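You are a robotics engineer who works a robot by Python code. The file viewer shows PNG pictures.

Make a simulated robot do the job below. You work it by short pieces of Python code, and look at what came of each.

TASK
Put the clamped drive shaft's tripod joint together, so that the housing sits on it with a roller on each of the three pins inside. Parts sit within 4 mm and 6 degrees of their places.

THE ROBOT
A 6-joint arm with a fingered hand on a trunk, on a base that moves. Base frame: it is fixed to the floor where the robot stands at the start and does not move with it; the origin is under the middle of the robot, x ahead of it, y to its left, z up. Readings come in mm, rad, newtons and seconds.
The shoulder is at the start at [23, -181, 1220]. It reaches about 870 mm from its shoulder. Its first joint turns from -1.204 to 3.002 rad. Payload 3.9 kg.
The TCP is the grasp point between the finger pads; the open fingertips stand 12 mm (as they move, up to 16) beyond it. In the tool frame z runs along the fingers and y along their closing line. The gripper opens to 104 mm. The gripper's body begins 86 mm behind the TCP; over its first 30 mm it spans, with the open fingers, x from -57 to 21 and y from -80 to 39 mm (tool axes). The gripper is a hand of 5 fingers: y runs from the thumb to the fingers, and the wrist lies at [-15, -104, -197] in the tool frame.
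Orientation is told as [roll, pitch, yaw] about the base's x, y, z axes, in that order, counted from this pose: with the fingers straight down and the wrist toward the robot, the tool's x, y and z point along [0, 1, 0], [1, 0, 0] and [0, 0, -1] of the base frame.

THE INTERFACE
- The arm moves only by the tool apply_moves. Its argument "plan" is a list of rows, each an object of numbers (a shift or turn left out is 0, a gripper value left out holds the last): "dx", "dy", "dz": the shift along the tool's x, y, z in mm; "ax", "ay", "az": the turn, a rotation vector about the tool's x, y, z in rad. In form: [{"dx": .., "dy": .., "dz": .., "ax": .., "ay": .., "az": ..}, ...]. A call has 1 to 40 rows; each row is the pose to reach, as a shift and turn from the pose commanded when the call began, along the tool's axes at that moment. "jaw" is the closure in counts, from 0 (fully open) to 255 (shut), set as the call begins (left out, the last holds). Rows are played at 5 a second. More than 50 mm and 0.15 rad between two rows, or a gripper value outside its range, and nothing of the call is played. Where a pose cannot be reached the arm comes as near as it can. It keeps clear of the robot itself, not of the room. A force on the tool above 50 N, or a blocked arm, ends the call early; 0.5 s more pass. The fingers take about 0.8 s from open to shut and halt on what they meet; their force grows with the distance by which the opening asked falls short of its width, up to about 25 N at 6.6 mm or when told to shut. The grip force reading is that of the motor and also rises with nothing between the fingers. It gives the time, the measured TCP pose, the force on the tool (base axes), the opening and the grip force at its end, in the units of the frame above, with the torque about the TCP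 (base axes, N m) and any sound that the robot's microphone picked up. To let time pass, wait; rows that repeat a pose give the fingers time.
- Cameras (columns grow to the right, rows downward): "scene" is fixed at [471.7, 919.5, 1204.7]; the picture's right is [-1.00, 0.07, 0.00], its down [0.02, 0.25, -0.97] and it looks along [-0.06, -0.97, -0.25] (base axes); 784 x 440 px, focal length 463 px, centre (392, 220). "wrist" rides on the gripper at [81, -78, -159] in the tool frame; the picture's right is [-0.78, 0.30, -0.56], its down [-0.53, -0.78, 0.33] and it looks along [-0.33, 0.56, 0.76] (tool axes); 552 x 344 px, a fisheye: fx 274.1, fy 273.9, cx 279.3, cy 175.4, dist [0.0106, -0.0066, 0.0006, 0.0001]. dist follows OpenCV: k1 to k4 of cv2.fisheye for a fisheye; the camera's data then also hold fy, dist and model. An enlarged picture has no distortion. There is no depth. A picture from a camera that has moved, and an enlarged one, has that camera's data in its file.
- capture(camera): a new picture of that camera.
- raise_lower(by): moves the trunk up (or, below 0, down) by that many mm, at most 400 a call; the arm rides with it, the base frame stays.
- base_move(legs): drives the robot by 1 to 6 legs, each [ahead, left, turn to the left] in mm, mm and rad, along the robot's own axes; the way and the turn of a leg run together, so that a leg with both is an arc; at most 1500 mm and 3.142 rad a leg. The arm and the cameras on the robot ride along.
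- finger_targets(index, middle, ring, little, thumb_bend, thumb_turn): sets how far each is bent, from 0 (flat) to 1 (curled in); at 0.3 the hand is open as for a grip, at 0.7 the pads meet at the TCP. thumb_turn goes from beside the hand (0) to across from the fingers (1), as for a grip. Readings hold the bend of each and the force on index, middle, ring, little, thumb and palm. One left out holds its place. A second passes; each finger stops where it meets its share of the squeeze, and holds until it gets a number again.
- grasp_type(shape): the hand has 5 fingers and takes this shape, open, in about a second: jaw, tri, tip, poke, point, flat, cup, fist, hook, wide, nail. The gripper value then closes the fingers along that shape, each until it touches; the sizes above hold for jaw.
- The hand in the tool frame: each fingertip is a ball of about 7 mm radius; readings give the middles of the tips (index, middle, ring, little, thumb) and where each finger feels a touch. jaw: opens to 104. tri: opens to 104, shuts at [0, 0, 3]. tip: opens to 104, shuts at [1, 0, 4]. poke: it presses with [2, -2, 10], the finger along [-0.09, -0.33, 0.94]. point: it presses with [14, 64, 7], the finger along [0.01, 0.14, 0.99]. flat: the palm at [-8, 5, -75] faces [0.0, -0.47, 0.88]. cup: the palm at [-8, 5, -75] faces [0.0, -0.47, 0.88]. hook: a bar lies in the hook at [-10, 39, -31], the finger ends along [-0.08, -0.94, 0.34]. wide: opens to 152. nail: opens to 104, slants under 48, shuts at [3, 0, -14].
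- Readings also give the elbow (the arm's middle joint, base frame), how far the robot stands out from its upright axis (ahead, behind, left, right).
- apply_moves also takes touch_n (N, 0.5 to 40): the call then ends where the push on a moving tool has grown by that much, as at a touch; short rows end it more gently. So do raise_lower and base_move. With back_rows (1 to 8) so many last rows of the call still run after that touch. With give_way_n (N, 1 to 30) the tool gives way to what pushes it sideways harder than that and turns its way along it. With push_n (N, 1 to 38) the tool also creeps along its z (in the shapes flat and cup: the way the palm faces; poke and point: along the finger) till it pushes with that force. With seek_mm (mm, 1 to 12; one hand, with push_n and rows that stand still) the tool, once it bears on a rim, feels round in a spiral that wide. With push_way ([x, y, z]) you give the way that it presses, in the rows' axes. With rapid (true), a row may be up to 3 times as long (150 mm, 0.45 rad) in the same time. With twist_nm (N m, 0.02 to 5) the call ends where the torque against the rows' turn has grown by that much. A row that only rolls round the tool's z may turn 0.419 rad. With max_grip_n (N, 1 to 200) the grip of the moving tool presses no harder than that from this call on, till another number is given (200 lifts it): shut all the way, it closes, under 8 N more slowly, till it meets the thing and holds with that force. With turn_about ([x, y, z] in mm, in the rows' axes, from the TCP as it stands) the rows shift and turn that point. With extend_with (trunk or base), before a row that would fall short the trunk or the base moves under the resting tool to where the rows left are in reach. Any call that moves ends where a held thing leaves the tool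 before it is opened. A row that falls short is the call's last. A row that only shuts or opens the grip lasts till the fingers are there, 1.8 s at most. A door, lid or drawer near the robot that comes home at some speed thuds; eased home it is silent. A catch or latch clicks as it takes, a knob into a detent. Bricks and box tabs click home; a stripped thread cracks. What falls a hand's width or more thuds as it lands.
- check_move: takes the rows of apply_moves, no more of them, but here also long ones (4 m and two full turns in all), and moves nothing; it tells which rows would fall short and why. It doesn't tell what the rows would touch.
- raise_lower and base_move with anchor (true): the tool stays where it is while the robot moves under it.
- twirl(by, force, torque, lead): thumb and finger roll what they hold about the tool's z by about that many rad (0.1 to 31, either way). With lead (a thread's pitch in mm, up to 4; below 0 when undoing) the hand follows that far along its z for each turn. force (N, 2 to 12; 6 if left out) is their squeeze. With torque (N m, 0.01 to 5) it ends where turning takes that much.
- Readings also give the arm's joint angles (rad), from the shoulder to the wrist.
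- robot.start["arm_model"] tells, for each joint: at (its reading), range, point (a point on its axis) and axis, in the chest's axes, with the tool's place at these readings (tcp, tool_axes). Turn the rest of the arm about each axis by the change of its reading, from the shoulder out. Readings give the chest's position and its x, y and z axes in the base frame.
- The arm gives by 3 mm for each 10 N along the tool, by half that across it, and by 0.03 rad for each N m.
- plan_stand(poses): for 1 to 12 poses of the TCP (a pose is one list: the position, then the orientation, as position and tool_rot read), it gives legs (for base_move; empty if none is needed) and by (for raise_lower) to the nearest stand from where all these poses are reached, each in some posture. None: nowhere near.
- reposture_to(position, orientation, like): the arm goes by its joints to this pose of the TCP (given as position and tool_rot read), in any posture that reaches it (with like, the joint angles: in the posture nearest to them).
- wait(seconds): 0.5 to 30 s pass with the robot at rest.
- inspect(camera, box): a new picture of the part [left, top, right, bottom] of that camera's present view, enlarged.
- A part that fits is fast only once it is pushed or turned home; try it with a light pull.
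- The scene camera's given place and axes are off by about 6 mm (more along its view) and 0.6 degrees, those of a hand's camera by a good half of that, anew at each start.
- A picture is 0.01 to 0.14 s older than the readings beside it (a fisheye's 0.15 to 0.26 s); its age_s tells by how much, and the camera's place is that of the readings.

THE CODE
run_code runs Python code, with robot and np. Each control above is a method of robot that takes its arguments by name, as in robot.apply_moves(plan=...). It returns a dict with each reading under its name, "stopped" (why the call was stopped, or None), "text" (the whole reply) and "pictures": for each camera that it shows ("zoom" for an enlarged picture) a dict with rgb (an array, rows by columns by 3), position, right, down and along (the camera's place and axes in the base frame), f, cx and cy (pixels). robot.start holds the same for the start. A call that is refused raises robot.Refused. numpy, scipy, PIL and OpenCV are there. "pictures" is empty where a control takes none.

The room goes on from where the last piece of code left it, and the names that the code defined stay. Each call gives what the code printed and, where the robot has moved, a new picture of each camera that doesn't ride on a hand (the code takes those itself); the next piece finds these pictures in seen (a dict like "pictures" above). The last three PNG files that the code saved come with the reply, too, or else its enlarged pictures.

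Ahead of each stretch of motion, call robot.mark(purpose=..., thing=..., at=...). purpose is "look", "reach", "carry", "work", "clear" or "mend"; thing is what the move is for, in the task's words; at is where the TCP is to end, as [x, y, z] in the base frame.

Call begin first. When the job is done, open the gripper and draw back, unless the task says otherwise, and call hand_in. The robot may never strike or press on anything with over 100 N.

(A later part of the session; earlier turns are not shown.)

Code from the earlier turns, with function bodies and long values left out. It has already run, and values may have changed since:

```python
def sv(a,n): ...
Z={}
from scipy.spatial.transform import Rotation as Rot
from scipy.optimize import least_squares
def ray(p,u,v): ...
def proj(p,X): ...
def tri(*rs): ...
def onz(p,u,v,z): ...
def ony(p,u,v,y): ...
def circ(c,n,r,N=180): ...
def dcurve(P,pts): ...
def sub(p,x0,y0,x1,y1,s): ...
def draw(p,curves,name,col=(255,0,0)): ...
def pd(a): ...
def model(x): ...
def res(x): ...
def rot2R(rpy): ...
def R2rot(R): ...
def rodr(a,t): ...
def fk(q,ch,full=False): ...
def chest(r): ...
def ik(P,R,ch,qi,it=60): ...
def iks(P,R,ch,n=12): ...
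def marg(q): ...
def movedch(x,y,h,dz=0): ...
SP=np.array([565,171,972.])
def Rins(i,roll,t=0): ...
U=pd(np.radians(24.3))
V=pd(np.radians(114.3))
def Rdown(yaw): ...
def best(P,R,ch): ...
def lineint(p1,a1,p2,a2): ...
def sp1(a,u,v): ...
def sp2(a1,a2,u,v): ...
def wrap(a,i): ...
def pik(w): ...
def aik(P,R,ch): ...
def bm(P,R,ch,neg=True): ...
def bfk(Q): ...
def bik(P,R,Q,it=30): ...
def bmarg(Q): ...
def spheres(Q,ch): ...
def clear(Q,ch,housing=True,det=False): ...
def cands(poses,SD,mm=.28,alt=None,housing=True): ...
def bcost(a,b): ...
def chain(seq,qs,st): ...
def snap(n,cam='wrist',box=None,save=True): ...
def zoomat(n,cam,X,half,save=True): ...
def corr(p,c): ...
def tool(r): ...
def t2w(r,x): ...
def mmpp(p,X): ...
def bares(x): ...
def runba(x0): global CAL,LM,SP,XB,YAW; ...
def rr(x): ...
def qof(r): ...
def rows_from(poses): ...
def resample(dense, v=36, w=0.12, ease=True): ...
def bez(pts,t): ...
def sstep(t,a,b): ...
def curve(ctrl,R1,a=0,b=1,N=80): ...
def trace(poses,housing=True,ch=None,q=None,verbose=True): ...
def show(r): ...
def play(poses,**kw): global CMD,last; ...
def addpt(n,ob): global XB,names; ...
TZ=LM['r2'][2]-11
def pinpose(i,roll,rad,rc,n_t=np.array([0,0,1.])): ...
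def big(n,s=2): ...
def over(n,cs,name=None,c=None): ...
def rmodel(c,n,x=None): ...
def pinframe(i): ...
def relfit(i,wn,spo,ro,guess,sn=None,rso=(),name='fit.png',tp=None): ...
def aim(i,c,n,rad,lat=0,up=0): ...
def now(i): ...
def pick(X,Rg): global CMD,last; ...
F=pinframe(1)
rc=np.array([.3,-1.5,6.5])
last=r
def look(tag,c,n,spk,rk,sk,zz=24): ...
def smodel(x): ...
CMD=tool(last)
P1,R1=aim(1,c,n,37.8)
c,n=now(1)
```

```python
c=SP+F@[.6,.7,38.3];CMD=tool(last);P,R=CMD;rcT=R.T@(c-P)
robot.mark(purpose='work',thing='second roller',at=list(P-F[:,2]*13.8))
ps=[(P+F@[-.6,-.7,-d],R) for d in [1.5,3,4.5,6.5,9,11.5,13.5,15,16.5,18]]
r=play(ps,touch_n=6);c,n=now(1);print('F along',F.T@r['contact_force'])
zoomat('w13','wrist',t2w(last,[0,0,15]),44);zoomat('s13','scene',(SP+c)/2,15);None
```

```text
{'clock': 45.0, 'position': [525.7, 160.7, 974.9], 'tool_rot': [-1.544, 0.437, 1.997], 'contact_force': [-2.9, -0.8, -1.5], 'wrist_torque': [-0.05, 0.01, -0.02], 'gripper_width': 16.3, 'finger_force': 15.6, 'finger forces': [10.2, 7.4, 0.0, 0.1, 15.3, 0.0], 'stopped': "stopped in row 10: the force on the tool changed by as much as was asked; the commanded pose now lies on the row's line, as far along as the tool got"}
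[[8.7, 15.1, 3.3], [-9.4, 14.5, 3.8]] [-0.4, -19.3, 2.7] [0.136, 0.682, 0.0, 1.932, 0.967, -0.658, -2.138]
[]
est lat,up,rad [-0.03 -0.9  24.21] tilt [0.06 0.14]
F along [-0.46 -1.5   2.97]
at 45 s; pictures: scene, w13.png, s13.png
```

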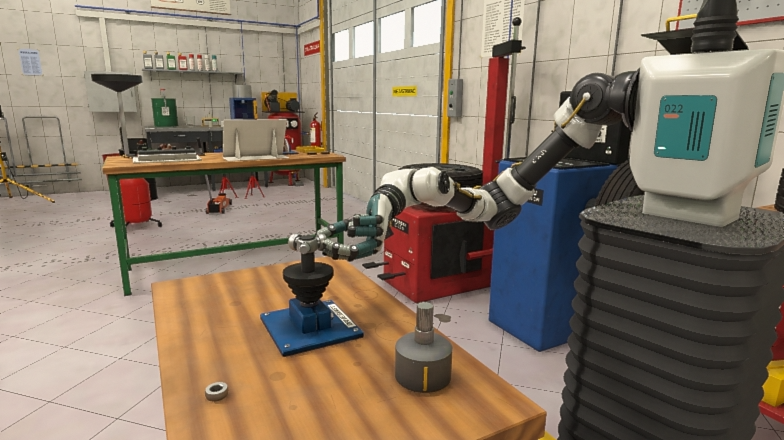

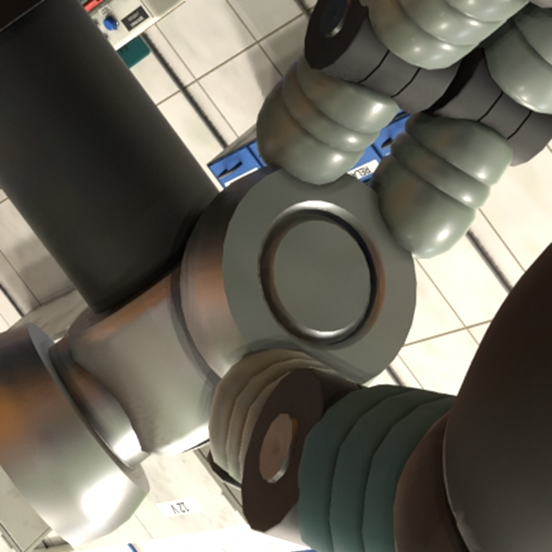

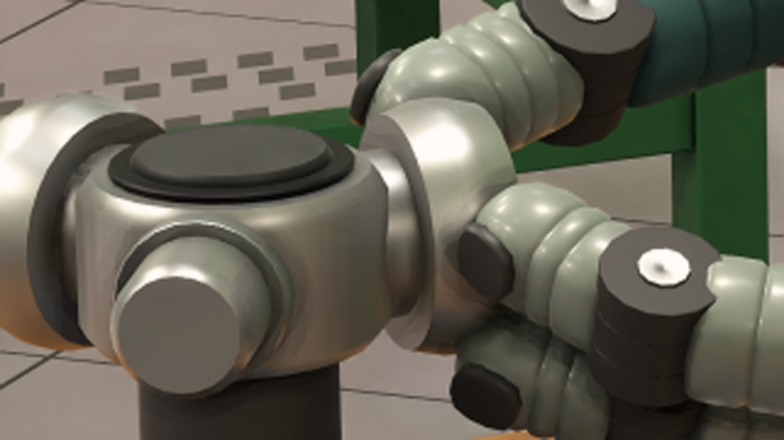

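```python
zoomat('hs2','scene',np.array([383,333,880]),52,False);Hq=big('hs2',1.6);sv(Hq['rgb'],'hs2x.png')
w=snap('w13f')
```

```text
at 45 s; pictures: hs2x.png, w13f.png
```

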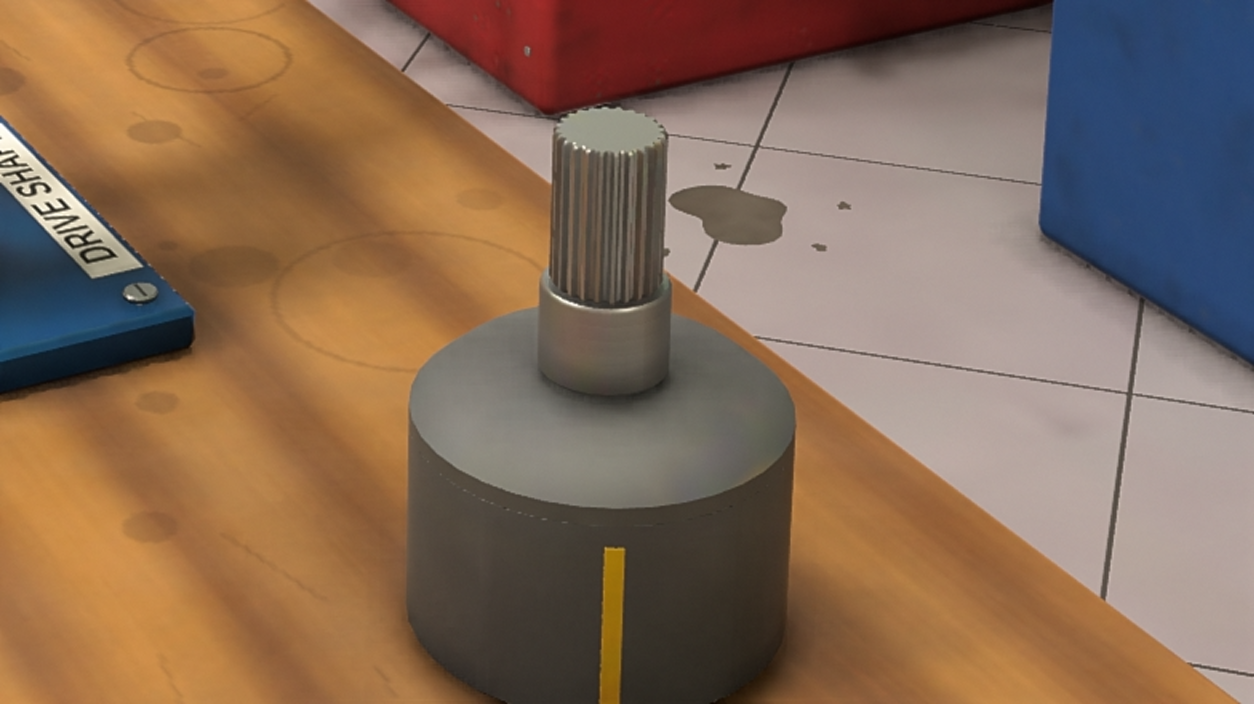

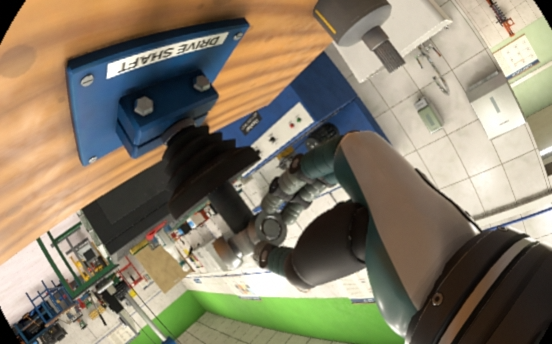

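```python
zoomat('whs','wrist',np.array([383,333,870]),50,False);sv(big('whs')['rgb'],'whsx.png')
def hmodel(b,ax=(0,0,1),d=None,yaw=None):
    Rb,Hb,Hc,Rn,Hn,Rs,Hs,Hm=HD if d is None else d; b=np.array(b,float);ax=np.array(ax,float);ax/=np.linalg.norm(ax)
    m={'b':circ(b,ax,Rb,120),'u':circ(b+ax*Hb,ax,Rb,120),'n0':circ(b+ax*Hc,ax,Rn,90),'n1':circ(b+ax*Hn,ax,Rn,90),'s':circ(b+ax*Hs,ax,Rs,90)}
    if yaw is not None:
        for i in range(3):
            e=pd(yaw+i*2*np.pi/3);e=e-ax*(ax@e);e/=np.linalg.norm(e)
            m['y%d'%i]=b+e*(Rb+.2)+np.outer(np.linspace(2,Hm,5),ax)
    return m
ph=corr(Z['hs2x'],CAL);p0=corr(Z['hs'],CAL)
ob=[(ph,'u',[(409,410),(796,420),(610,508),(480,481),(730,484),(480,326),(730,336)]),(ph,'b',[(407,605),(787,620),(470,690),(740,690)]),(p0,'b',[(385,409),(330,400)]),(ph,'n0',[(538,365),(669,368),(605,395)]),(ph,'n1',[(540,282),(671,283),(605,310)]),(ph,'s',[(553,130),(668,131),(610,107),(610,153)]),(ph,'y0',[(614,560),(610,690)])]
def rr(x):
    m=hmodel([x[0],x[1],TZ],d=np.r_[x[2:9],40],yaw=x[9]);return np.concatenate([dcurve(proj(p,m[k]),v) for p,k,v in ob])
s=least_squares(rr,[383,333,41,50,58,14,80,12,118,1.45]);print(s.x,np.degrees(s.x[9]),s.fun.round(1))
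HD=np.r_[s.x[2:9],40];HB=np.r_[s.x[:2],TZ];HY=s.x[9];HS=HB.copy()
draw(ph,hmodel(HB,yaw=HY).values(),'fit.png');over('whsx',hmodel(HB,yaw=HY).values())
```

```text
[381.86 326.13  40.9   48.76  57.97  13.82  77.2   11.78 110.89   1.5 ] 85.78255877245665 [ 0.2 -0.5  2.1  2.4 -2.8 -0.5  2.5 -2.   0.3  1.4 -0.5 -1.1 -0.2 -0.   0.5 -0.1  0.3 -0.7 -0.1  0.1  0.8 -1.1 -1.  -0.1  0.1]
at 45 s; pictures: fit.png, whsx.png
```

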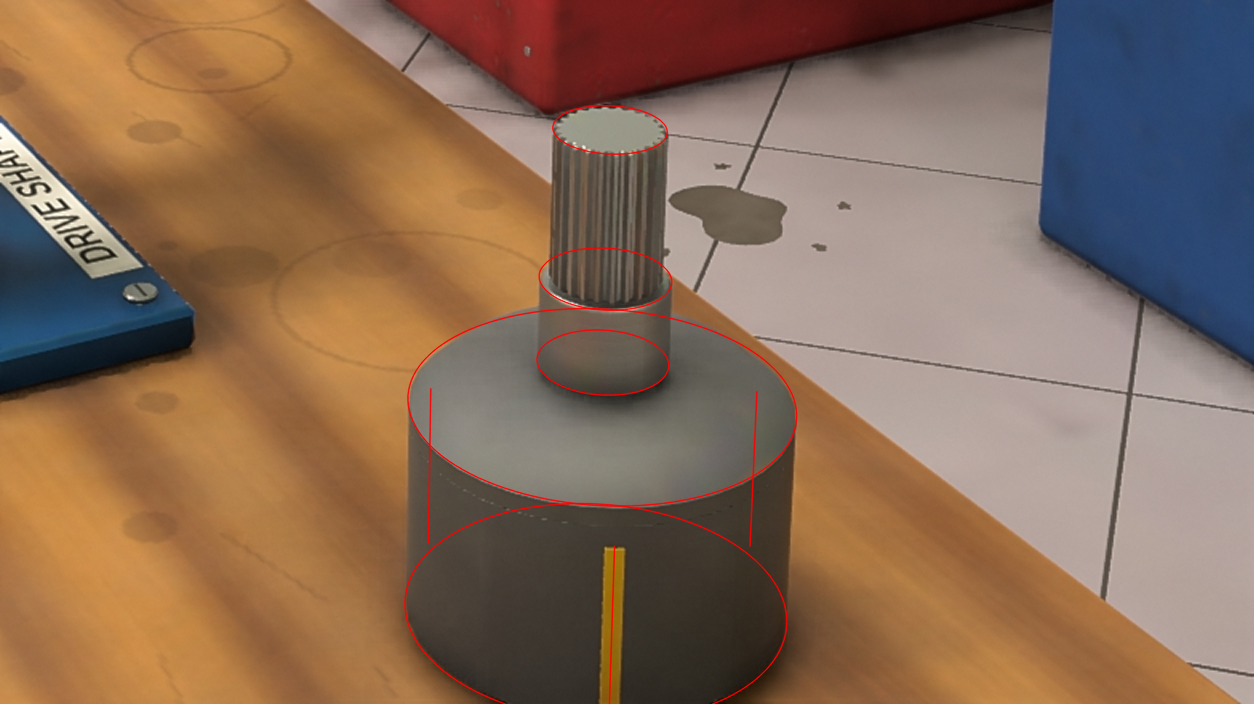

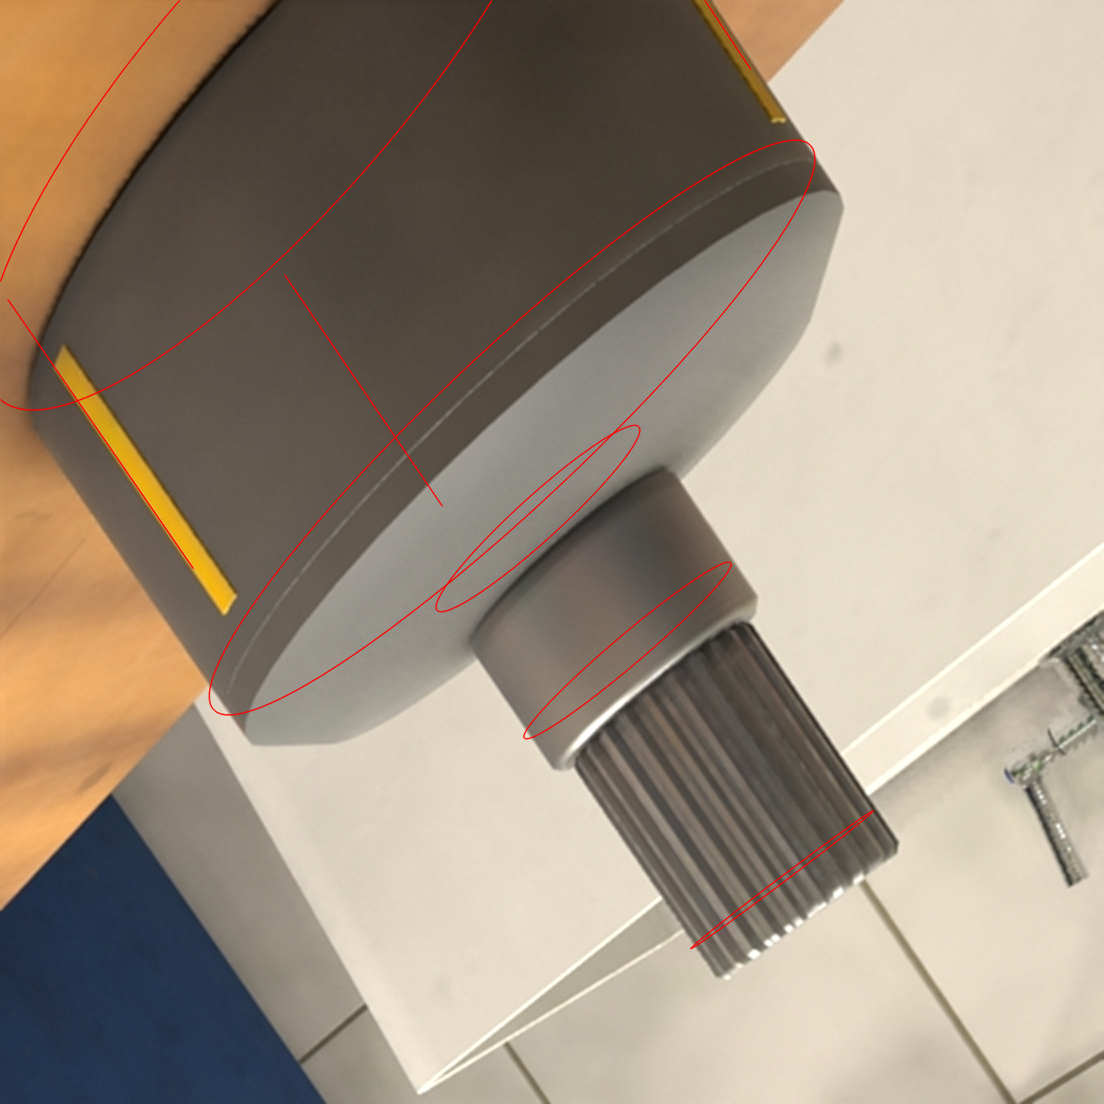

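```python
ch=chest(last);bx=np.array(last['robot x, y, heading'])
def chat(u,v,h):
    b=U*u+V*v;Rz=rodr([0,0,1],h-bx[2]);return Rz@(ch[0]-[bx[0],bx[1],0])+b,Rz@ch[1]
def ev(P,R,c_,seed,housing=True):
    q,e=ik(P,R,c_,seed,30)
    return (q,marg(q),clear(q[None],c_,housing,True)[0].min(0)) if e<2e-3 else (q,-1,np.zeros(6))
for u,v,h in [(0,320,.633),(0,360,.633),(30,340,.633),(-20,340,.633),(30,380,.633),(0,350,.75)]:
    c_=chat(u,v,h);print('stand',u,v,h,U*u+V*v)
    for yw in [20,45]:
        q,m,cl=ev(np.r_[LM['r3'][:2],832],Rdown(np.radians(yw)),c_,[.8,.3,.9,.3,-1,-.2]);print('  r3',yw,q,round(m,2),cl.round())
    for roll in [45,60,75]:
        for rad in [24,65]:
            q,m,cl=ev(*pinpose(0,roll,rad,rc),c_,[.87,.17,.7,-1.15,-1.55,-.4]);print('  p0',roll,rad,q,round(m,2),cl.round())
    for yw in [-20,10,40,70]:
        q,m,cl=ev(HB+[0,0,80],Rdown(np.radians(yw)),c_,[.2,.3,2,.3,-1.5,0],False);q2,m2,cl2=ev(SP+[0,0,115],Rdown(np.radians(yw)),c_,[.8,.5,1.3,.3,-1.5,0],False);print('  hs',yw,q,round(m,2),cl[[0,2,5]].round(),q2,round(m2,2))
```

```text
stand 0 320 0.633 [-131.68  291.65    0.  ]
  r3 20 [ 1.    0.27  0.6   0.11 -0.92  0.07] 0.56 [ 32.  75.  57. 105.  59.  53.]
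  r3 45 [ 1.14  0.34  0.38  0.5  -0.94 -0.6 ] -1 [0. 0. 0. 0. 0. 0.]
  p0 45 24 [ 0.94  0.15  0.65 -1.04 -1.68 -0.6 ] 0.33 [105.  15.  23.  71.  35.  34.]
  p0 45 65 [ 1.08  0.09  0.38 -1.07 -1.65 -0.47] 0.35 [105.  52.  62.  88.  65.  64.]
  p0 60 24 [ 0.85  0.14  0.74 -1.17 -1.61 -0.4 ] 0.39 [92. 21. 26. 51. 14. 15.]
  p0 60 65 [ 0.98  0.08  0.52 -1.21 -1.61 -0.29] 0.39 [92. 56. 64. 72. 40. 41.]
  p0 75 24 [ 0.8   0.14  0.76 -1.31 -1.56 -0.16] 0.44 [66. 29. 28. 38. -2.  3.]
  p0 75 65 [ 0.92  0.08  0.55 -1.36 -1.58 -0.06] 0.43 [66. 61. 66. 56. 21. 28.]
Traceback (most recent call last):
  File "code51", line 15, in <module>
    q,m,cl=ev(HB+[0,0,80],Rdown(np.radians(yw)),c_,[.2,.3,2,.3,-1.5,0],False);q2,m2,cl2=ev(SP+[0,0,115],Rdown(np.radians(yw)),c_,[.8,.5,1.3,.3,-1.5,0],False);print('  hs',yw,q,round(m,2),cl[[0,2,5]].round(),q2,round(m2,2))
                                                                                                                                                                                           ~~^^^^^^^^^
IndexError: index 5 is out of bounds for axis 0 with size 4
at 45 s; pictures: none, as the robot has not moved
```

```python
def clear(Q,ch,housing=True,det=False):
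    Xc,rad=spheres(Q,ch); X=Xc@ch[1].T+ch[0]
    def box(d): d=np.stack(d,-1); return np.linalg.norm(np.maximum(d,0),axis=-1)+np.minimum(d.max(-1),0)
    u=X@U;v=X@V
    ds=[box([np.abs(u-603)-220,np.abs(v+70)-362,X[...,2]-TZ])]
    r=np.linalg.norm(X[...,:2]-SP[:2],axis=-1)
    ds+=[box([r-45,X[...,2]-930]),box([r-34,X[...,2]-990])]
    r=np.linalg.norm(X[...,:2]-HS[:2],axis=-1)+(0 if housing else 500); ds+=[box([r-42,X[...,2]-878]),box([r-14,X[...,2]-932])]
    ds+=[box([np.abs(Xc[...,0]-20)-210,np.abs(Xc[...,1])-210,Xc[...,2]+200])]
    D=np.stack(ds,-1)-rad[None,:,None]
    return D if det else D.min((1,2))
for u,v,h in [(20,320,.633),(20,360,.633),(40,340,.55),(0,350,.75),(20,340,.7)]:
    c_=chat(u,v,h);print('stand',u,v,h,U*u+V*v)
    for yw in [20,45]:
        q,m,cl=ev(np.r_[LM['r3'][:2],832],Rdown(np.radians(yw)),c_,[.8,.3,.9,.3,-1,-.2]);print('  r3',yw,q,round(m,2),cl.round())
    for roll in [40,55]:
        for rad in [24,65]:
            q,m,cl=ev(*pinpose(0,roll,rad,rc),c_,[.87,.17,.7,-1.15,-1.55,-.4]);print('  p0',roll,rad,q,round(m,2),cl.round())
    for yw in [-20,10,40,70]:
        q,m,cl=ev(HB+[0,0,80],Rdown(np.radians(yw)),c_,[.2,.3,2,.3,-1.5,0],False);q2,m2,cl2=ev(SP+[0,0,115],Rdown(np.radians(yw)),c_,[.8,.5,1.3,.3,-1.5,0],False);print('  hs',yw,q,round(m,2),cl[[0,2,5]].round(),q2,round(m2,2))
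```

```text
stand 20 320 0.633 [-113.46  299.88    0.  ]
  r3 20 [ 0.86  0.29  0.84  0.13 -1.03  0.11] 0.69 [32. 75. 55. 87. 47. 31.]
  r3 45 [ 0.97  0.36  0.68  0.51 -1.06 -0.5 ] 0.65 [ 32.  64.  31. 117.  75.  59.]
  p0 40 24 [ 0.88  0.15  0.79 -0.99 -1.75 -0.73] 0.26 [102.  13.  21.  79.  38.  20.]
  p0 40 65 [ 0.99  0.09  0.58 -1.02 -1.74 -0.63] 0.27 [102.  51.  61. 101.  57.  44.]
  p0 55 24 [ 0.79  0.14  0.88 -1.12 -1.67 -0.53] 0.33 [102.  19.  24.  62.  18.   3.]
  p0 55 65 [ 0.9   0.08  0.69 -1.16 -1.67 -0.45] 0.33 [102.  54.  63.  80.  40.  24.]
  hs -20 [ 0.25 -0.2   2.05 -0.73 -1.77  0.65] 0.21 [ 100.  146. -144.] [ 0.73  0.72  1.82  0.19 -2.01  0.78] -1
  hs 10 [ 0.17 -0.02  2.22 -0.29 -1.74  0.31] 0.26 [ 100.  142. -100.] [ 0.49  1.14  1.93  0.86 -1.66  0.68] 0.35
  hs 40 [ 0.09  0.34  2.31  0.32 -1.66  0.18] 0.2 [100. 144.  -3.] [ 0.38  1.39  1.82  1.36 -1.3   0.19] 0.7
  hs 70 [ 0.07  0.7   2.25  0.9  -1.45 -0.09] 0.26 [100. 134.  65.] [ 0.7   1.14  1.56  1.49 -1.66 -0.47] 0.34
stand 20 360 0.633 [-129.92  336.34    0.  ]
  r3 20 [ 0.89  0.35  0.77  0.21 -1.    0.04] 0.74 [32. 75. 55. 94. 50. 45.]
  r3 45 [ 1.07  0.42  0.48  0.58 -1.   -0.63] 0.45 [ 32.  64.  31. 139.  90.  84.]
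  p0 40 24 [ 0.87  0.22  0.79 -0.94 -1.71 -0.75] 0.3 [102.  13.  21.  81.  40.  25.]
  p0 40 65 [ 0.98  0.16  0.6  -0.99 -1.69 -0.66] 0.32 [102.  51.  61. 101.  59.  42.]
  p0 55 24 [ 0.78  0.22  0.88 -1.06 -1.63 -0.55] 0.38 [102.  19.  24.  62.  20.   8.]
  p0 55 65 [ 0.88  0.15  0.72 -1.12 -1.63 -0.47] 0.38 [102.  54.  63.  80.  43.  21.]
  hs -20 [ 0.22 -0.02  2.1  -0.56 -1.83  0.71] 0.17 [100. 146. -99.] [ 0.67  0.87  1.78  0.36 -1.97  0.83] 0.04
  hs 10 [ 0.11  0.22  2.26 -0.08 -1.75  0.47] 0.25 [100. 142. -29.] [ 0.26  1.47  1.86  1.09 -1.33  0.76] 0.65
  hs 40 [-0.04  0.69  2.32  0.53 -1.45  0.39] 0.19 [100. 144.  58.] [ 0.25  1.57  1.71  1.55 -1.13  0.08] -1
  hs 70 [-0.07  1.03  2.23  1.08 -1.14 -0.03] 0.29 [100. 134. 100.] [ 0.76  1.15  1.42  1.48 -1.7  -0.59] 0.3
stand 40 340 0.55 [-103.46  326.34    0.  ]
  r3 20 [ 0.86  0.23  0.86  0.12 -1.04  0.05] 0.63 [32. 75. 55. 85. 42. 24.]
  r3 45 [ 0.98  0.3   0.7   0.5  -1.08 -0.54] 0.66 [ 32.  64.  31. 115.  71.  53.]
  p0 40 24 [ 0.86  0.1   0.83 -1.03 -1.72 -0.76] 0.28 [102.  13.  21.  76.  35.  16.]
  p0 40 65 [ 0.96  0.03  0.64 -1.06 -1.72 -0.67] 0.29 [102.  51.  61.  95.  53.  37.]
  p0 55 24 [ 0.78  0.09  0.91 -1.16 -1.64 -0.57] 0.37 [102.  19.  24.  60.  17.  -1.]
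  p0 55 65 [ 0.87  0.03  0.75 -1.2  -1.64 -0.48] 0.36 [102.  54.  63.  75.  40.  19.]
  hs -20 [ 0.23 -0.26  2.08 -0.75 -1.72  0.56] 0.14 [ 100.  146. -151.] [ 0.77  0.62  1.8   0.13 -2.01  0.68] -1
  hs 10 [ 0.17 -0.08  2.24 -0.3  -1.73  0.21] 0.27 [ 100.  142. -120.] [ 0.62  0.95  1.9   0.75 -1.77  0.53] 0.23
  hs 40 [ 0.1   0.28  2.32  0.32 -1.7   0.08] 0.19 [100. 144. -17.] [ 0.59  1.13  1.79  1.21 -1.55  0.07] 0.45
  hs 70 [ 0.11  0.62  2.25  0.9  -1.53 -0.18] 0.26 [100. 134.  54.] [ 0.81  1.01  1.53  1.39 -1.78 -0.52] 0.23
stand 0 350 0.75 [-144.03  318.99    0.  ]
  r3 20 [ 0.84  0.47  0.79  0.27 -1.    0.09] 0.76 [32. 75. 55. 94. 51. 58.]
  r3 45 [ 1.01  0.53  0.52  0.63 -1.   -0.59] 0.49 [ 32.  64.  31. 135.  88.  93.]
  p0 40 24 [ 0.84  0.34  0.8  -0.86 -1.74 -0.73] 0.27 [102.  13.  21.  80.  39.  35.]
  p0 40 65 [ 0.96  0.27  0.61 -0.92 -1.72 -0.65] 0.29 [102.  51.  61. 100.  57.  45.]
  p0 55 24 [ 0.75  0.33  0.89 -0.97 -1.67 -0.53] 0.33 [102.  19.  24.  62.  19.  22.]
  p0 55 65 [ 0.86  0.26  0.72 -1.04 -1.66 -0.46] 0.35 [102.  54.  63.  79.  41.  27.]
  hs -20 [ 0.18  0.16  2.12 -0.43 -1.92  0.88] 0.09 [100. 146. -45.] [ 0.27  1.41  1.86  0.85 -1.68  1.27] -1
  hs 10 [ 0.    0.47  2.29  0.06 -1.72  0.75] 0.22 [100. 142.  24.] [ 0.57  1.14  1.84  0.93 -1.78  0.67] -1
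  hs 40 [-0.39  1.29  2.32  0.55 -1.01  0.96] -1 [0. 0. 0.] [ 0.61  1.22  1.65  1.25 -1.6   0.1 ] -1
  hs 70 [-0.54  1.73  2.23  1.14 -0.39  0.34] -1 [0. 0. 0.] [ 0.23  1.64  1.41  2.   -1.25 -0.67] 0.76
stand 20 340 0.7 [-121.69  318.11    0.  ]
  r3 20 [ 0.78  0.41  0.92  0.23 -1.06  0.12] 0.81 [32. 75. 55. 81. 42. 40.]
  r3 45 [ 0.89  0.48  0.77  0.6  -1.08 -0.48] 0.74 [ 32.  64.  31. 109.  68.  66.]
  p0 40 24 [ 0.81  0.27  0.89 -0.91 -1.77 -0.76] 0.23 [102.  13.  21.  70.  29.  19.]
  p0 40 65 [ 0.91  0.2   0.72 -0.96 -1.76 -0.69] 0.25 [102.  51.  61.  87.  44.  30.]
  p0 55 24 [ 0.73  0.26  0.96 -1.02 -1.69 -0.56] 0.31 [102.  19.  24.  56.  13.   6.]
  p0 55 65 [ 0.83  0.19  0.81 -1.08 -1.69 -0.49] 0.32 [102.  54.  63.  68.  33.  12.]
  hs -20 [ 0.2   0.    2.13 -0.58 -1.87  0.76] 0.14 [100. 146. -93.] [ 0.48  1.12  1.91  0.61 -1.91  1.1 ] 0.1
  hs 10 [ 0.06  0.25  2.3  -0.09 -1.77  0.55] 0.21 [100. 142. -24.] [ 0.56  1.11  1.87  0.89 -1.8   0.67] -1
  hs 40 [-0.14  0.8   2.37  0.51 -1.39  0.55] 0.15 [100. 144.  66.] [-0.03  1.88  1.78  1.7  -0.81  0.26] -1
  hs 70 [-0.36  1.42  2.28  1.02 -0.73  0.29] -1 [0. 0. 0.] [ 0.35  1.54  1.52  1.87 -1.32 -0.57] 0.69
at 45 s; pictures: none, as the robot has not moved
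```

```python
CMD=tool(last);P,R=CMD;F=pinframe(1);ch=chest(last)
DB=np.r_[(U*5+V*335)[:2]-bx[:2],0];print(DB);ch2=(ch[0]+DB,ch[1])
Rg=Rdown(np.radians(15));G=np.r_[LM['r3'][:2]+[-2,2],TZ+27]
Rm=R@Rot.from_rotvec(Rot.from_matrix(R.T@Rg).as_rotvec()*.45).as_matrix()
Pc=P+F[:,2]*15+[0,0,75]
dense=curve([P+F[:,2]*55,P+F[:,2]*40+[0,0,60],Pc],Rm,.2,1)
ps=resample(dense,v=22,w=.14);Q=trace(ps)
for (a,A),q,cl in zip(ps,Q,clear(Q,ch,det=True).min(1)):print(F.T@(a-SP),q,cl.round())
print(robot.check_move(plan=rows_from(ps))['text'][:50])
cl=[clear(Q[-1:],(ch[0]+DB*t,ch[1]),det=True).min(1)[0] for t in np.linspace(0,1,11)];print(np.min(cl,0))
sv_=CMD;CMD=(Pc+DB,Rm);ps2=resample(curve([np.r_[G[:2],1010],G],Rg,0,.7),v=32,w=.14);Q2=trace(ps2,ch=ch2,q=Q[-1]);CMD=sv_;print(np.c_[Q2,clear(Q2,ch2)])
```

```text
[ 30.1  206.88   0.  ]
n 12 err 0.0001 margin 0.38 clear -8.0 at 11 maxstep 0.24 qend [ 0.45  0.31  2.04  0.13 -1.27 -0.85]
[-5.66  1.63 42.51] [ 0.11  0.7   1.95  0.97 -0.63 -2.13] [ 89.  36.  39. 135. 142.  66.]
[-5.66  9.01 60.81] [ 0.03  0.76  2.02  0.92 -0.59 -2.02] [ 99.  54.  55. 139. 143.  72.]
[-5.66 19.98 68.74] [ 0.02  0.74  2.08  0.76 -0.61 -1.78] [113.  68.  62. 145. 143.  69.]
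[-5.66 27.57 70.69] [ 0.04  0.69  2.1   0.63 -0.67 -1.59] [125.  77.  63. 150. 144.  64.]
[-5.66 34.34 71.02] [ 0.07  0.64  2.12  0.52 -0.75 -1.43] [136.  84.  63. 157. 146.  57.]
[-5.66 40.77 70.36] [ 0.12  0.58  2.13  0.43 -0.83 -1.3 ] [148.  91.  63. 164. 150.  46.]
[-5.66 47.07 68.9 ] [ 0.17  0.51  2.14  0.36 -0.93 -1.19] [161.  98.  64. 172. 155.  33.]
[-5.66 53.4  66.64] [ 0.23  0.45  2.13  0.29 -1.02 -1.09] [174. 106.  65. 181. 162.  21.]
[-5.66 59.96 63.39] [ 0.3   0.4   2.12  0.23 -1.11 -1.  ] [188. 113.  68. 192. 170.   9.]
[-5.66 67.26 58.38] [ 0.37  0.35  2.09  0.17 -1.2  -0.91] [204. 122.  72. 203. 180.  -2.]
[-5.66 73.12 52.61] [ 0.42  0.32  2.06  0.14 -1.26 -0.86] [215. 128.  75. 212. 188.  -7.]
[-5.66 76.02 48.55] [ 0.45  0.31  2.04  0.13 -1.27 -0.85] [213. 131.  77. 216. 191.  -8.]
every row is in reach
fingertips at the last pose,
[133.04 130.63  76.68 135.34 104.28  -7.89]
n 15 err 0.0001 margin 0.52 clear -5.0 at 0 maxstep 0.15 qend [ 0.95  0.29  0.72  0.07 -1.    0.18]
[[ 0.47  0.32  1.99  0.14 -1.24 -0.84 -4.9 ]
 [ 0.53  0.31  1.88  0.11 -1.24 -0.73 -4.25]
 [ 0.58  0.3   1.8   0.08 -1.26 -0.62 -3.26]
 [ 0.63  0.29  1.71  0.05 -1.29 -0.51 -0.46]
 [ 0.68  0.29  1.63  0.03 -1.31 -0.4   4.01]
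 [ 0.73  0.28  1.55  0.02 -1.33 -0.29  9.81]
 [ 0.77  0.29  1.47  0.02 -1.35 -0.18 16.6 ]
 [ 0.82  0.29  1.37  0.03 -1.37 -0.08 24.16]
 [ 0.86  0.3   1.27  0.04 -1.37  0.03 32.31]
 [ 0.91  0.3   1.16  0.06 -1.36  0.12 41.02]
 [ 0.95  0.31  1.01  0.08 -1.29  0.19 47.75]
 [ 0.95  0.3   0.91  0.08 -1.19  0.19 47.04]
 [ 0.95  0.29  0.81  0.07 -1.09  0.18 46.05]
 [ 0.95  0.29  0.75  0.07 -1.03  0.18 45.6 ]
 [ 0.95  0.29  0.72  0.07 -1.    0.18 45.54]]
at 45 s; pictures: scene
```

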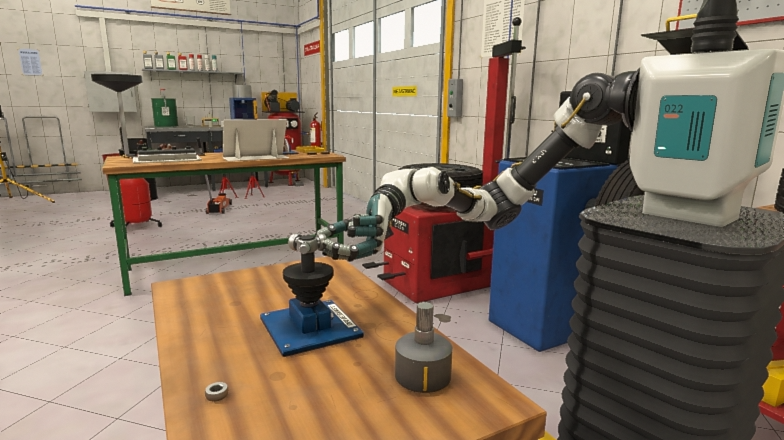

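```python
Rm=R@Rot.from_rotvec(Rot.from_matrix(R.T@Rg).as_rotvec()*.35).as_matrix()
robot.mark(purpose='clear',thing='second roller',at=list(Pc))
r=play([(P+F[:,2]*1.5,R)],jaw=130);assert r['gripper_width']>40
dense=curve([P+F[:,2]*55,P+F[:,2]*40+[0,0,60],Pc],Rm,.2,1)
ps=resample(dense,v=22,w=.14);Q=trace(ps)
r=play(ps)
zoomat('s14','scene',SP,17)
robot.mark(purpose='reach',thing='third roller',at=[G[0],G[1],832.5])
h=last['robot x, y, heading'][2];d=rodr([0,0,1],-h)@DB
r=robot.base_move(legs=[[float(d[0]),float(d[1]),0]]);last=r;show(r);print(r['robot x, y, heading'],Pc+DB)
w=snap('w15f')
```

```text
{'clock': 46.4, 'position': [524.6, 159.6, 977.4], 'tool_rot': [-1.543, 0.436, 1.995], 'contact_force': [-0.2, 0.0, -0.2], 'wrist_torque': [-0.05, -0.04, 0.0], 'gripper_width': 51.3, 'finger_force': 0.1, 'finger forces': [0.0, 0.0, 0.1, 0.0, 0.1, 0.0], 'stopped': None}
[[9.2, 32.1, 4.4], [-9.4, 33.0, 3.9]] [0.5, -34.4, 2.7] [0.131, 0.689, 0.0, 1.937, 0.965, -0.653, -2.131]
[]
n 10 err 0.0001 margin 0.37 clear 10.0 at 9 maxstep 0.25 qend [ 0.36  0.4   2.09  0.26 -1.14 -1.04]
{'clock': 48.8, 'position': [512.4, 154.5, 1052.1], 'tool_rot': [-1.115, -0.036, 1.494], 'contact_force': [-0.1, 0.0, 0.0], 'wrist_torque': [0.01, 0.0, -0.05], 'gripper_width': 51.2, 'finger_force': 0.2, 'finger forces': [0.0, 0.0, 0.0, 0.0, 0.0, 0.0], 'stopped': None}
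[[9.2, 32.1, 4.4], [-9.4, 33.0, 3.9]] [0.5, -34.4, 2.7] [0.365, 0.403, 0.0, 2.101, 0.262, -1.155, -1.04]
[]
{'clock': 51.1, 'position': [540.5, 360.9, 1051.2], 'tool_rot': [-1.117, -0.04, 1.499], 'contact_force': [0.9, 0.5, -0.9], 'wrist_torque': [-0.01, -0.01, -0.01], 'gripper_width': 51.4, 'finger_force': 0.1, 'finger forces': [0.1, 0.1, 0.0, 0.0, 0.1, 0.1], 'stopped': None}
[[9.2, 32.1, 4.4], [-9.4, 33.0, 3.9]] [0.5, -34.4, 2.7] [0.361, 0.408, 0.0, 2.1, 0.265, -1.147, -1.035]
[]
[-139.8, 304.0, 0.632] [ 542.11  361.45 1049.9 ]
at 51 s; pictures: scene, s14.png, w15f.png
```

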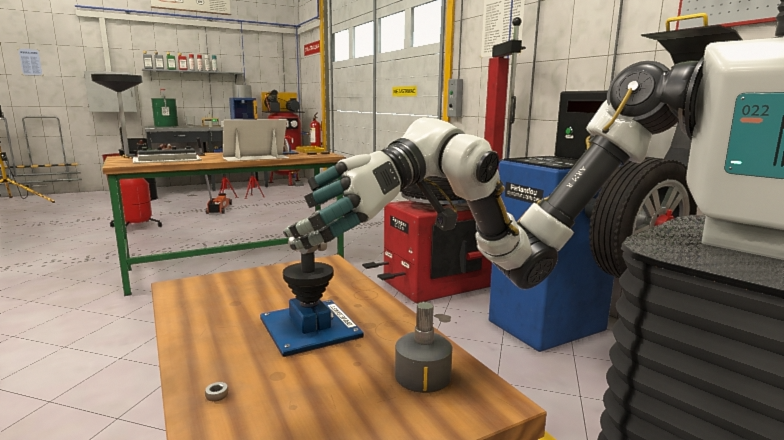

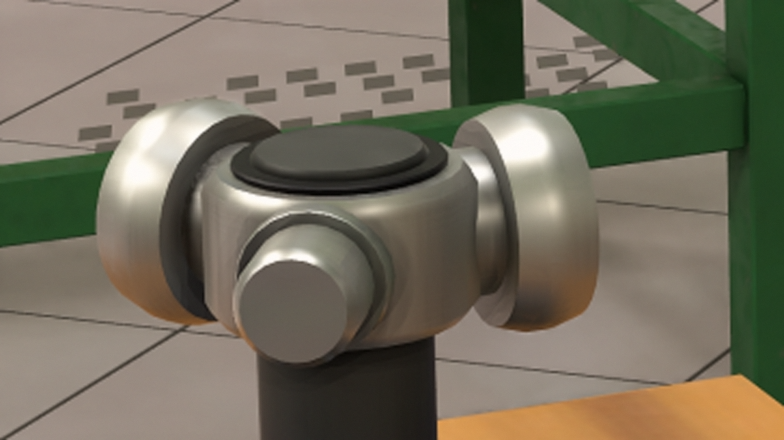

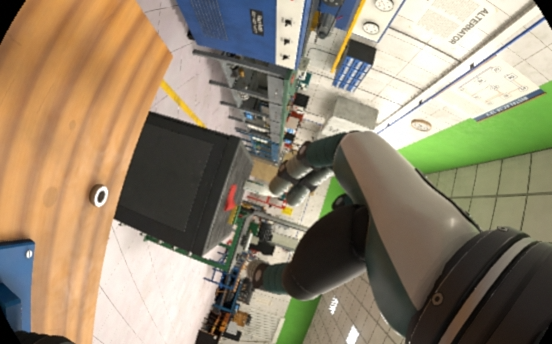

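```python
CMD=tool(last)
ps=resample(curve([np.r_[G[:2],1010],G],Rg,0,.7),v=32,w=.14);ps+=[ps[-1]];Q=trace(ps)
print(robot.check_move(plan=rows_from(ps))['text'][:50])
r=play(ps)
zoomat('w16','wrist',t2w(last,[0,0,15]),50,False);big('w16');over('w16x',[rmodel(LM['r3']-[0,0,5.5],[0,0,1])[k] for k in 'fi'])
zoomat('s16','scene',LM['r3']+[0,0,10],24,False);over('s16',[rmodel(LM['r3']-[0,0,5.5],[0,0,1])[k] for k in 'fi']+[circ(t2w(last,last['fingertips'][k]),Z['s16']['along'],7) for k in (0,1,4)])
```

```text
n 18 err 0.0001 margin 0.48 clear -0.0 at 4 maxstep 0.14 qend [ 0.95  0.29  0.72  0.06 -1.    0.19]
every row is in reach
fingertips at the last pose,
{'clock': 55.6, 'position': [664.3, 356.9, 847.2], 'tool_rot': [-0.005, 0.002, 0.262], 'contact_force': [-0.1, 0.2, 0.4], 'wrist_torque': [-0.01, -0.01, 0.0], 'gripper_width': 51.4, 'finger_force': 0.2, 'finger forces': [0.0, 0.0, 0.0, 0.1, 0.0, 0.0], 'stopped': None}
[[9.2, 32.1, 4.4], [-9.4, 33.0, 3.9]] [0.5, -34.4, 2.7] [0.923, 0.286, 0.0, 0.775, 0.058, -1.031, 0.194]
[]
at 56 s; pictures: scene, w16x.png, s16.png
```

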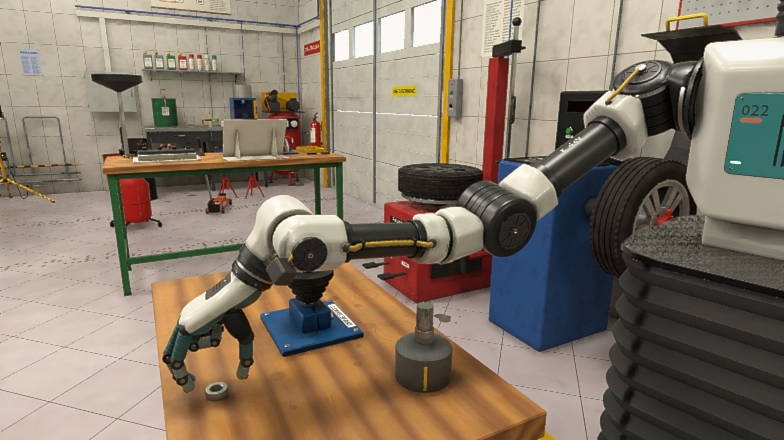

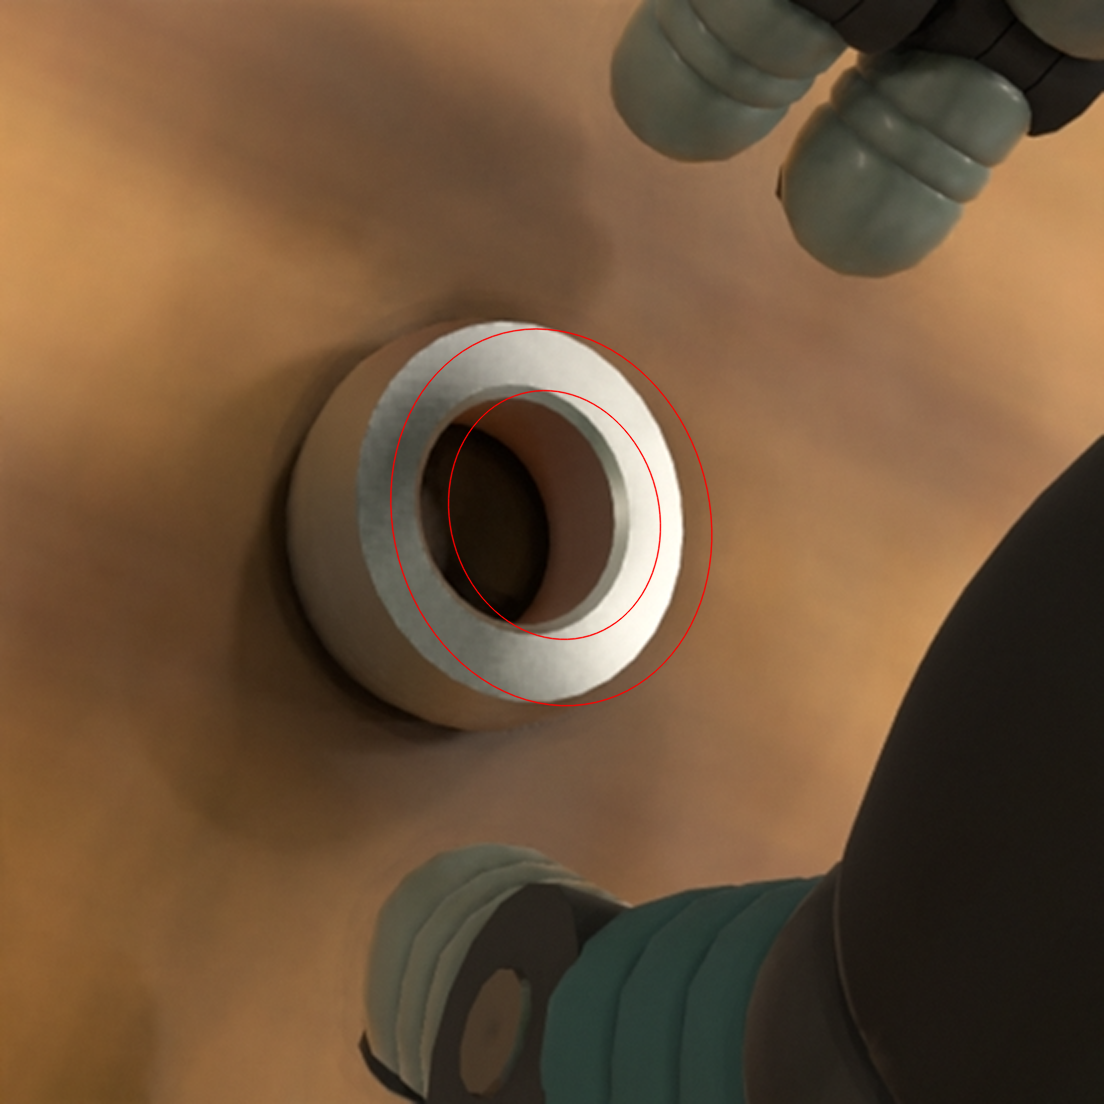

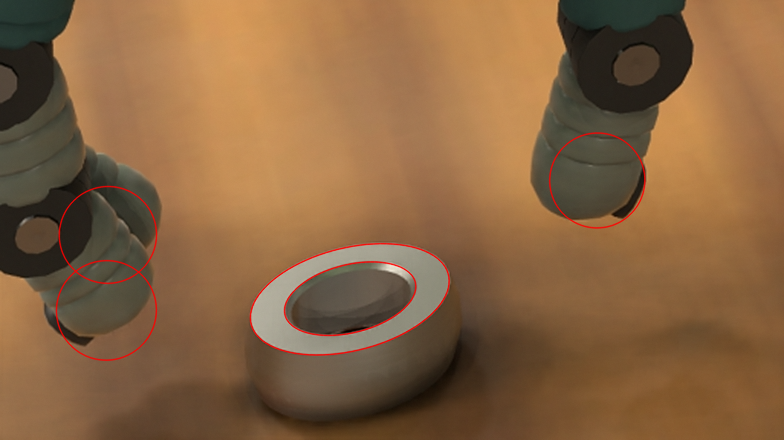

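```python
X3=onz(corr(Z['w16x'],CAL),521,511,831);print(X3,LM['r3'])
pick(X3,Rg)
zoomat('w17','wrist',t2w(last,[0,0,8]),50);None
```

```text
[663.6  357.84 831.  ] [665.58 355.5  830.97]
{'clock': 57.6, 'position': [665.1, 358.3, 832.2], 'tool_rot': [0.002, -0.004, 0.262], 'contact_force': [-0.2, 0.2, 0.8], 'wrist_torque': [-0.02, 0.05, 0.01], 'gripper_width': 51.2, 'finger_force': 0.1, 'finger forces': [0.1, 0.4, 0.0, 0.0, 0.7, 0.0], 'stopped': "stopped in row 6: the force on the tool changed by as much as was asked; the commanded pose now lies on the row's line, as far along as the tool got"}
[[9.2, 32.1, 4.4], [-9.4, 33.0, 3.9]] [0.5, -34.4, 2.7] [0.927, 0.283, 0.0, 0.719, 0.063, -0.977, 0.194]
[]
{'clock': 59.5, 'position': [663.5, 357.9, 833.0], 'tool_rot': [0.002, -0.006, 0.262], 'contact_force': [-1.3, -0.2, 1.8], 'wrist_torque': [0.05, 0.0, -0.01], 'gripper_width': 20.1, 'finger_force': 11.2, 'finger forces': [5.7, 3.2, 0.1, 0.0, 9.2, 0.1], 'stopped': None}
[[9.5, 16.7, 4.3], [-9.0, 14.4, 4.1]] [-0.1, -20.2, 2.8] [0.916, 0.284, 0.0, 0.744, 0.066, -0.99, 0.195]
[]
at 60 s; pictures: scene, w17.png
```

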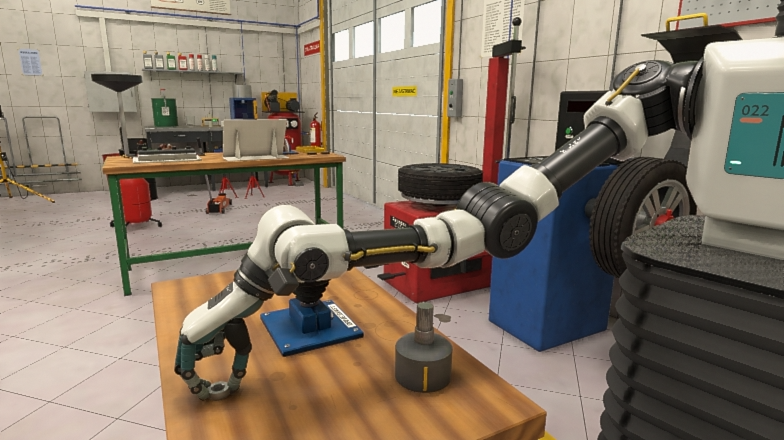

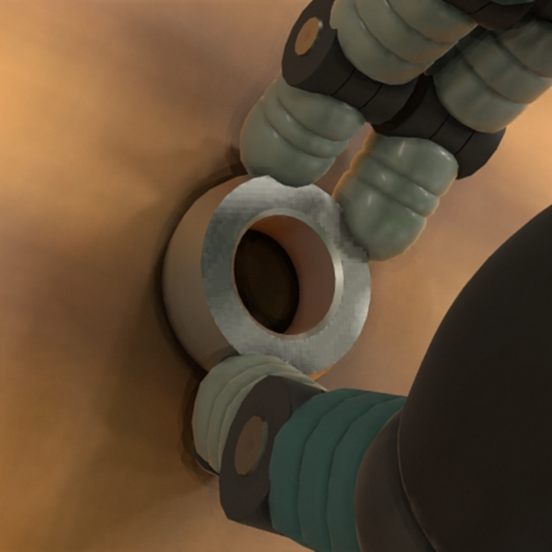

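```python
CMD=tool(last);P0,Rc=CMD;F=pinframe(0);ch=chest(last)
rc=np.array([.3,-1.8,6.8]);nt=Rc.T@[0,0,-1.];print(nt)
OFF=np.array([-3,2.5,1.5])
P1,R1=pinpose(0,45,45,rc,nt);P1=P1+OFF
dense=curve([P0+[-3,-3,75],P1+F[:,2]*50+[30,0,0],P1],R1,.1,.95)
ps=resample(dense,v=25,w=.13);ps+=[ps[-1]];Q=trace(ps)
for (a,A),q,cl in zip(ps,Q,clear(Q,ch,det=True).min(1)):print(F.T@(a-SP),q,cl.round())
print(robot.check_move(plan=rows_from(ps+[(P1-F[:,2]*25,R1)]))['text'][:200])
```

```text
[-0.   -0.01  1.  ]
n 18 err 0.004 margin 0.0 clear 35.0 at 16 maxstep 0.21 qend [ 0.95  0.14  0.64 -1.04 -1.68 -0.59]
[ -84.29 -130.29  197.36] [ 0.92  0.29  0.75  0.07 -1.    0.19] [ 44.  84.  67. 101.  58.  41.]
[ -80.53 -107.68  191.51] [ 0.9   0.3   0.86  0.07 -1.1   0.19] [ 66.  93.  77. 104.  62.  40.]
[-74.87 -88.14 182.46] [ 0.94  0.29  0.87  0.01 -1.22  0.14] [ 83. 108.  89. 115.  70.  44.]
[-69.86 -75.21 174.37] [ 0.99  0.27  0.83 -0.08 -1.29  0.08] [ 92. 118. 104. 126.  78.  51.]
[-65.2  -65.1  166.81] [ 1.04  0.24  0.76 -0.17 -1.35  0.02] [ 98. 122. 115. 138.  87.  60.]
[-60.67 -56.48 159.41] [ 1.09  0.22  0.68 -0.27 -1.38 -0.03] [102. 125. 121. 148.  97.  68.]
[-56.16 -48.79 152.01] [ 1.13  0.2   0.59 -0.36 -1.41 -0.07] [105. 126. 123. 158. 106.  78.]
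[-51.6  -41.77 144.51] [ 1.18  0.18  0.5  -0.46 -1.42 -0.11] [106. 126. 123. 167. 115.  87.]
[-46.94 -35.26 136.82] [ 1.22  0.16  0.39 -0.55 -1.43 -0.13] [107. 125. 122. 175. 123.  97.]
[-42.12 -29.14 128.83] [ 1.27  0.14  0.27 -0.65 -1.43 -0.15] [107. 122. 120. 182. 132. 107.]
[-37.06 -23.33 120.4 ] [ 1.32  0.13  0.11 -0.74 -1.41 -0.15] [107. 116. 116. 170. 143. 120.]
[-31.63 -17.77 111.32] [ 1.34  0.12  0.04 -0.83 -1.43 -0.17] [106. 105. 110. 156. 142. 123.]
[-25.61 -12.37 101.2 ] [ 1.31  0.12  0.03 -0.91 -1.47 -0.21] [106.  93. 102. 141. 131. 118.]
[-18.44  -7.02  89.05] [ 1.19  0.11  0.23 -0.97 -1.56 -0.35] [105.  76.  86. 121. 103.  89.]
[-8.15 -1.58 71.38] [ 1.06  0.12  0.44 -1.04 -1.64 -0.5 ] [105.  54.  64.  98.  72.  58.]
[-1.14  0.27 59.15] [ 0.98  0.13  0.59 -1.04 -1.67 -0.57] [106.  41.  50.  89.  57.  41.]
[ 1.77  0.48 53.99] [ 0.95  0.14  0.64 -1.04 -1.68 -0.59] [106.  35.  44.  85.  52.  36.]
[ 1.77  0.48 53.99] [ 0.95  0.14  0.64 -1.04 -1.68 -0.59] [106.  35.  44.  85.  52.  36.]
every row is in reach
fingertips at the last pose, as now bent (base frame): [[564.0, 194.0, 956.0], [576.0, 193.0, 970.0], [578.0, 255.0, 997.0], [586.0, 261.0, 1006.0], [545.0, 197.0, 989.0]]
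at 60 s; pictures: scene
```

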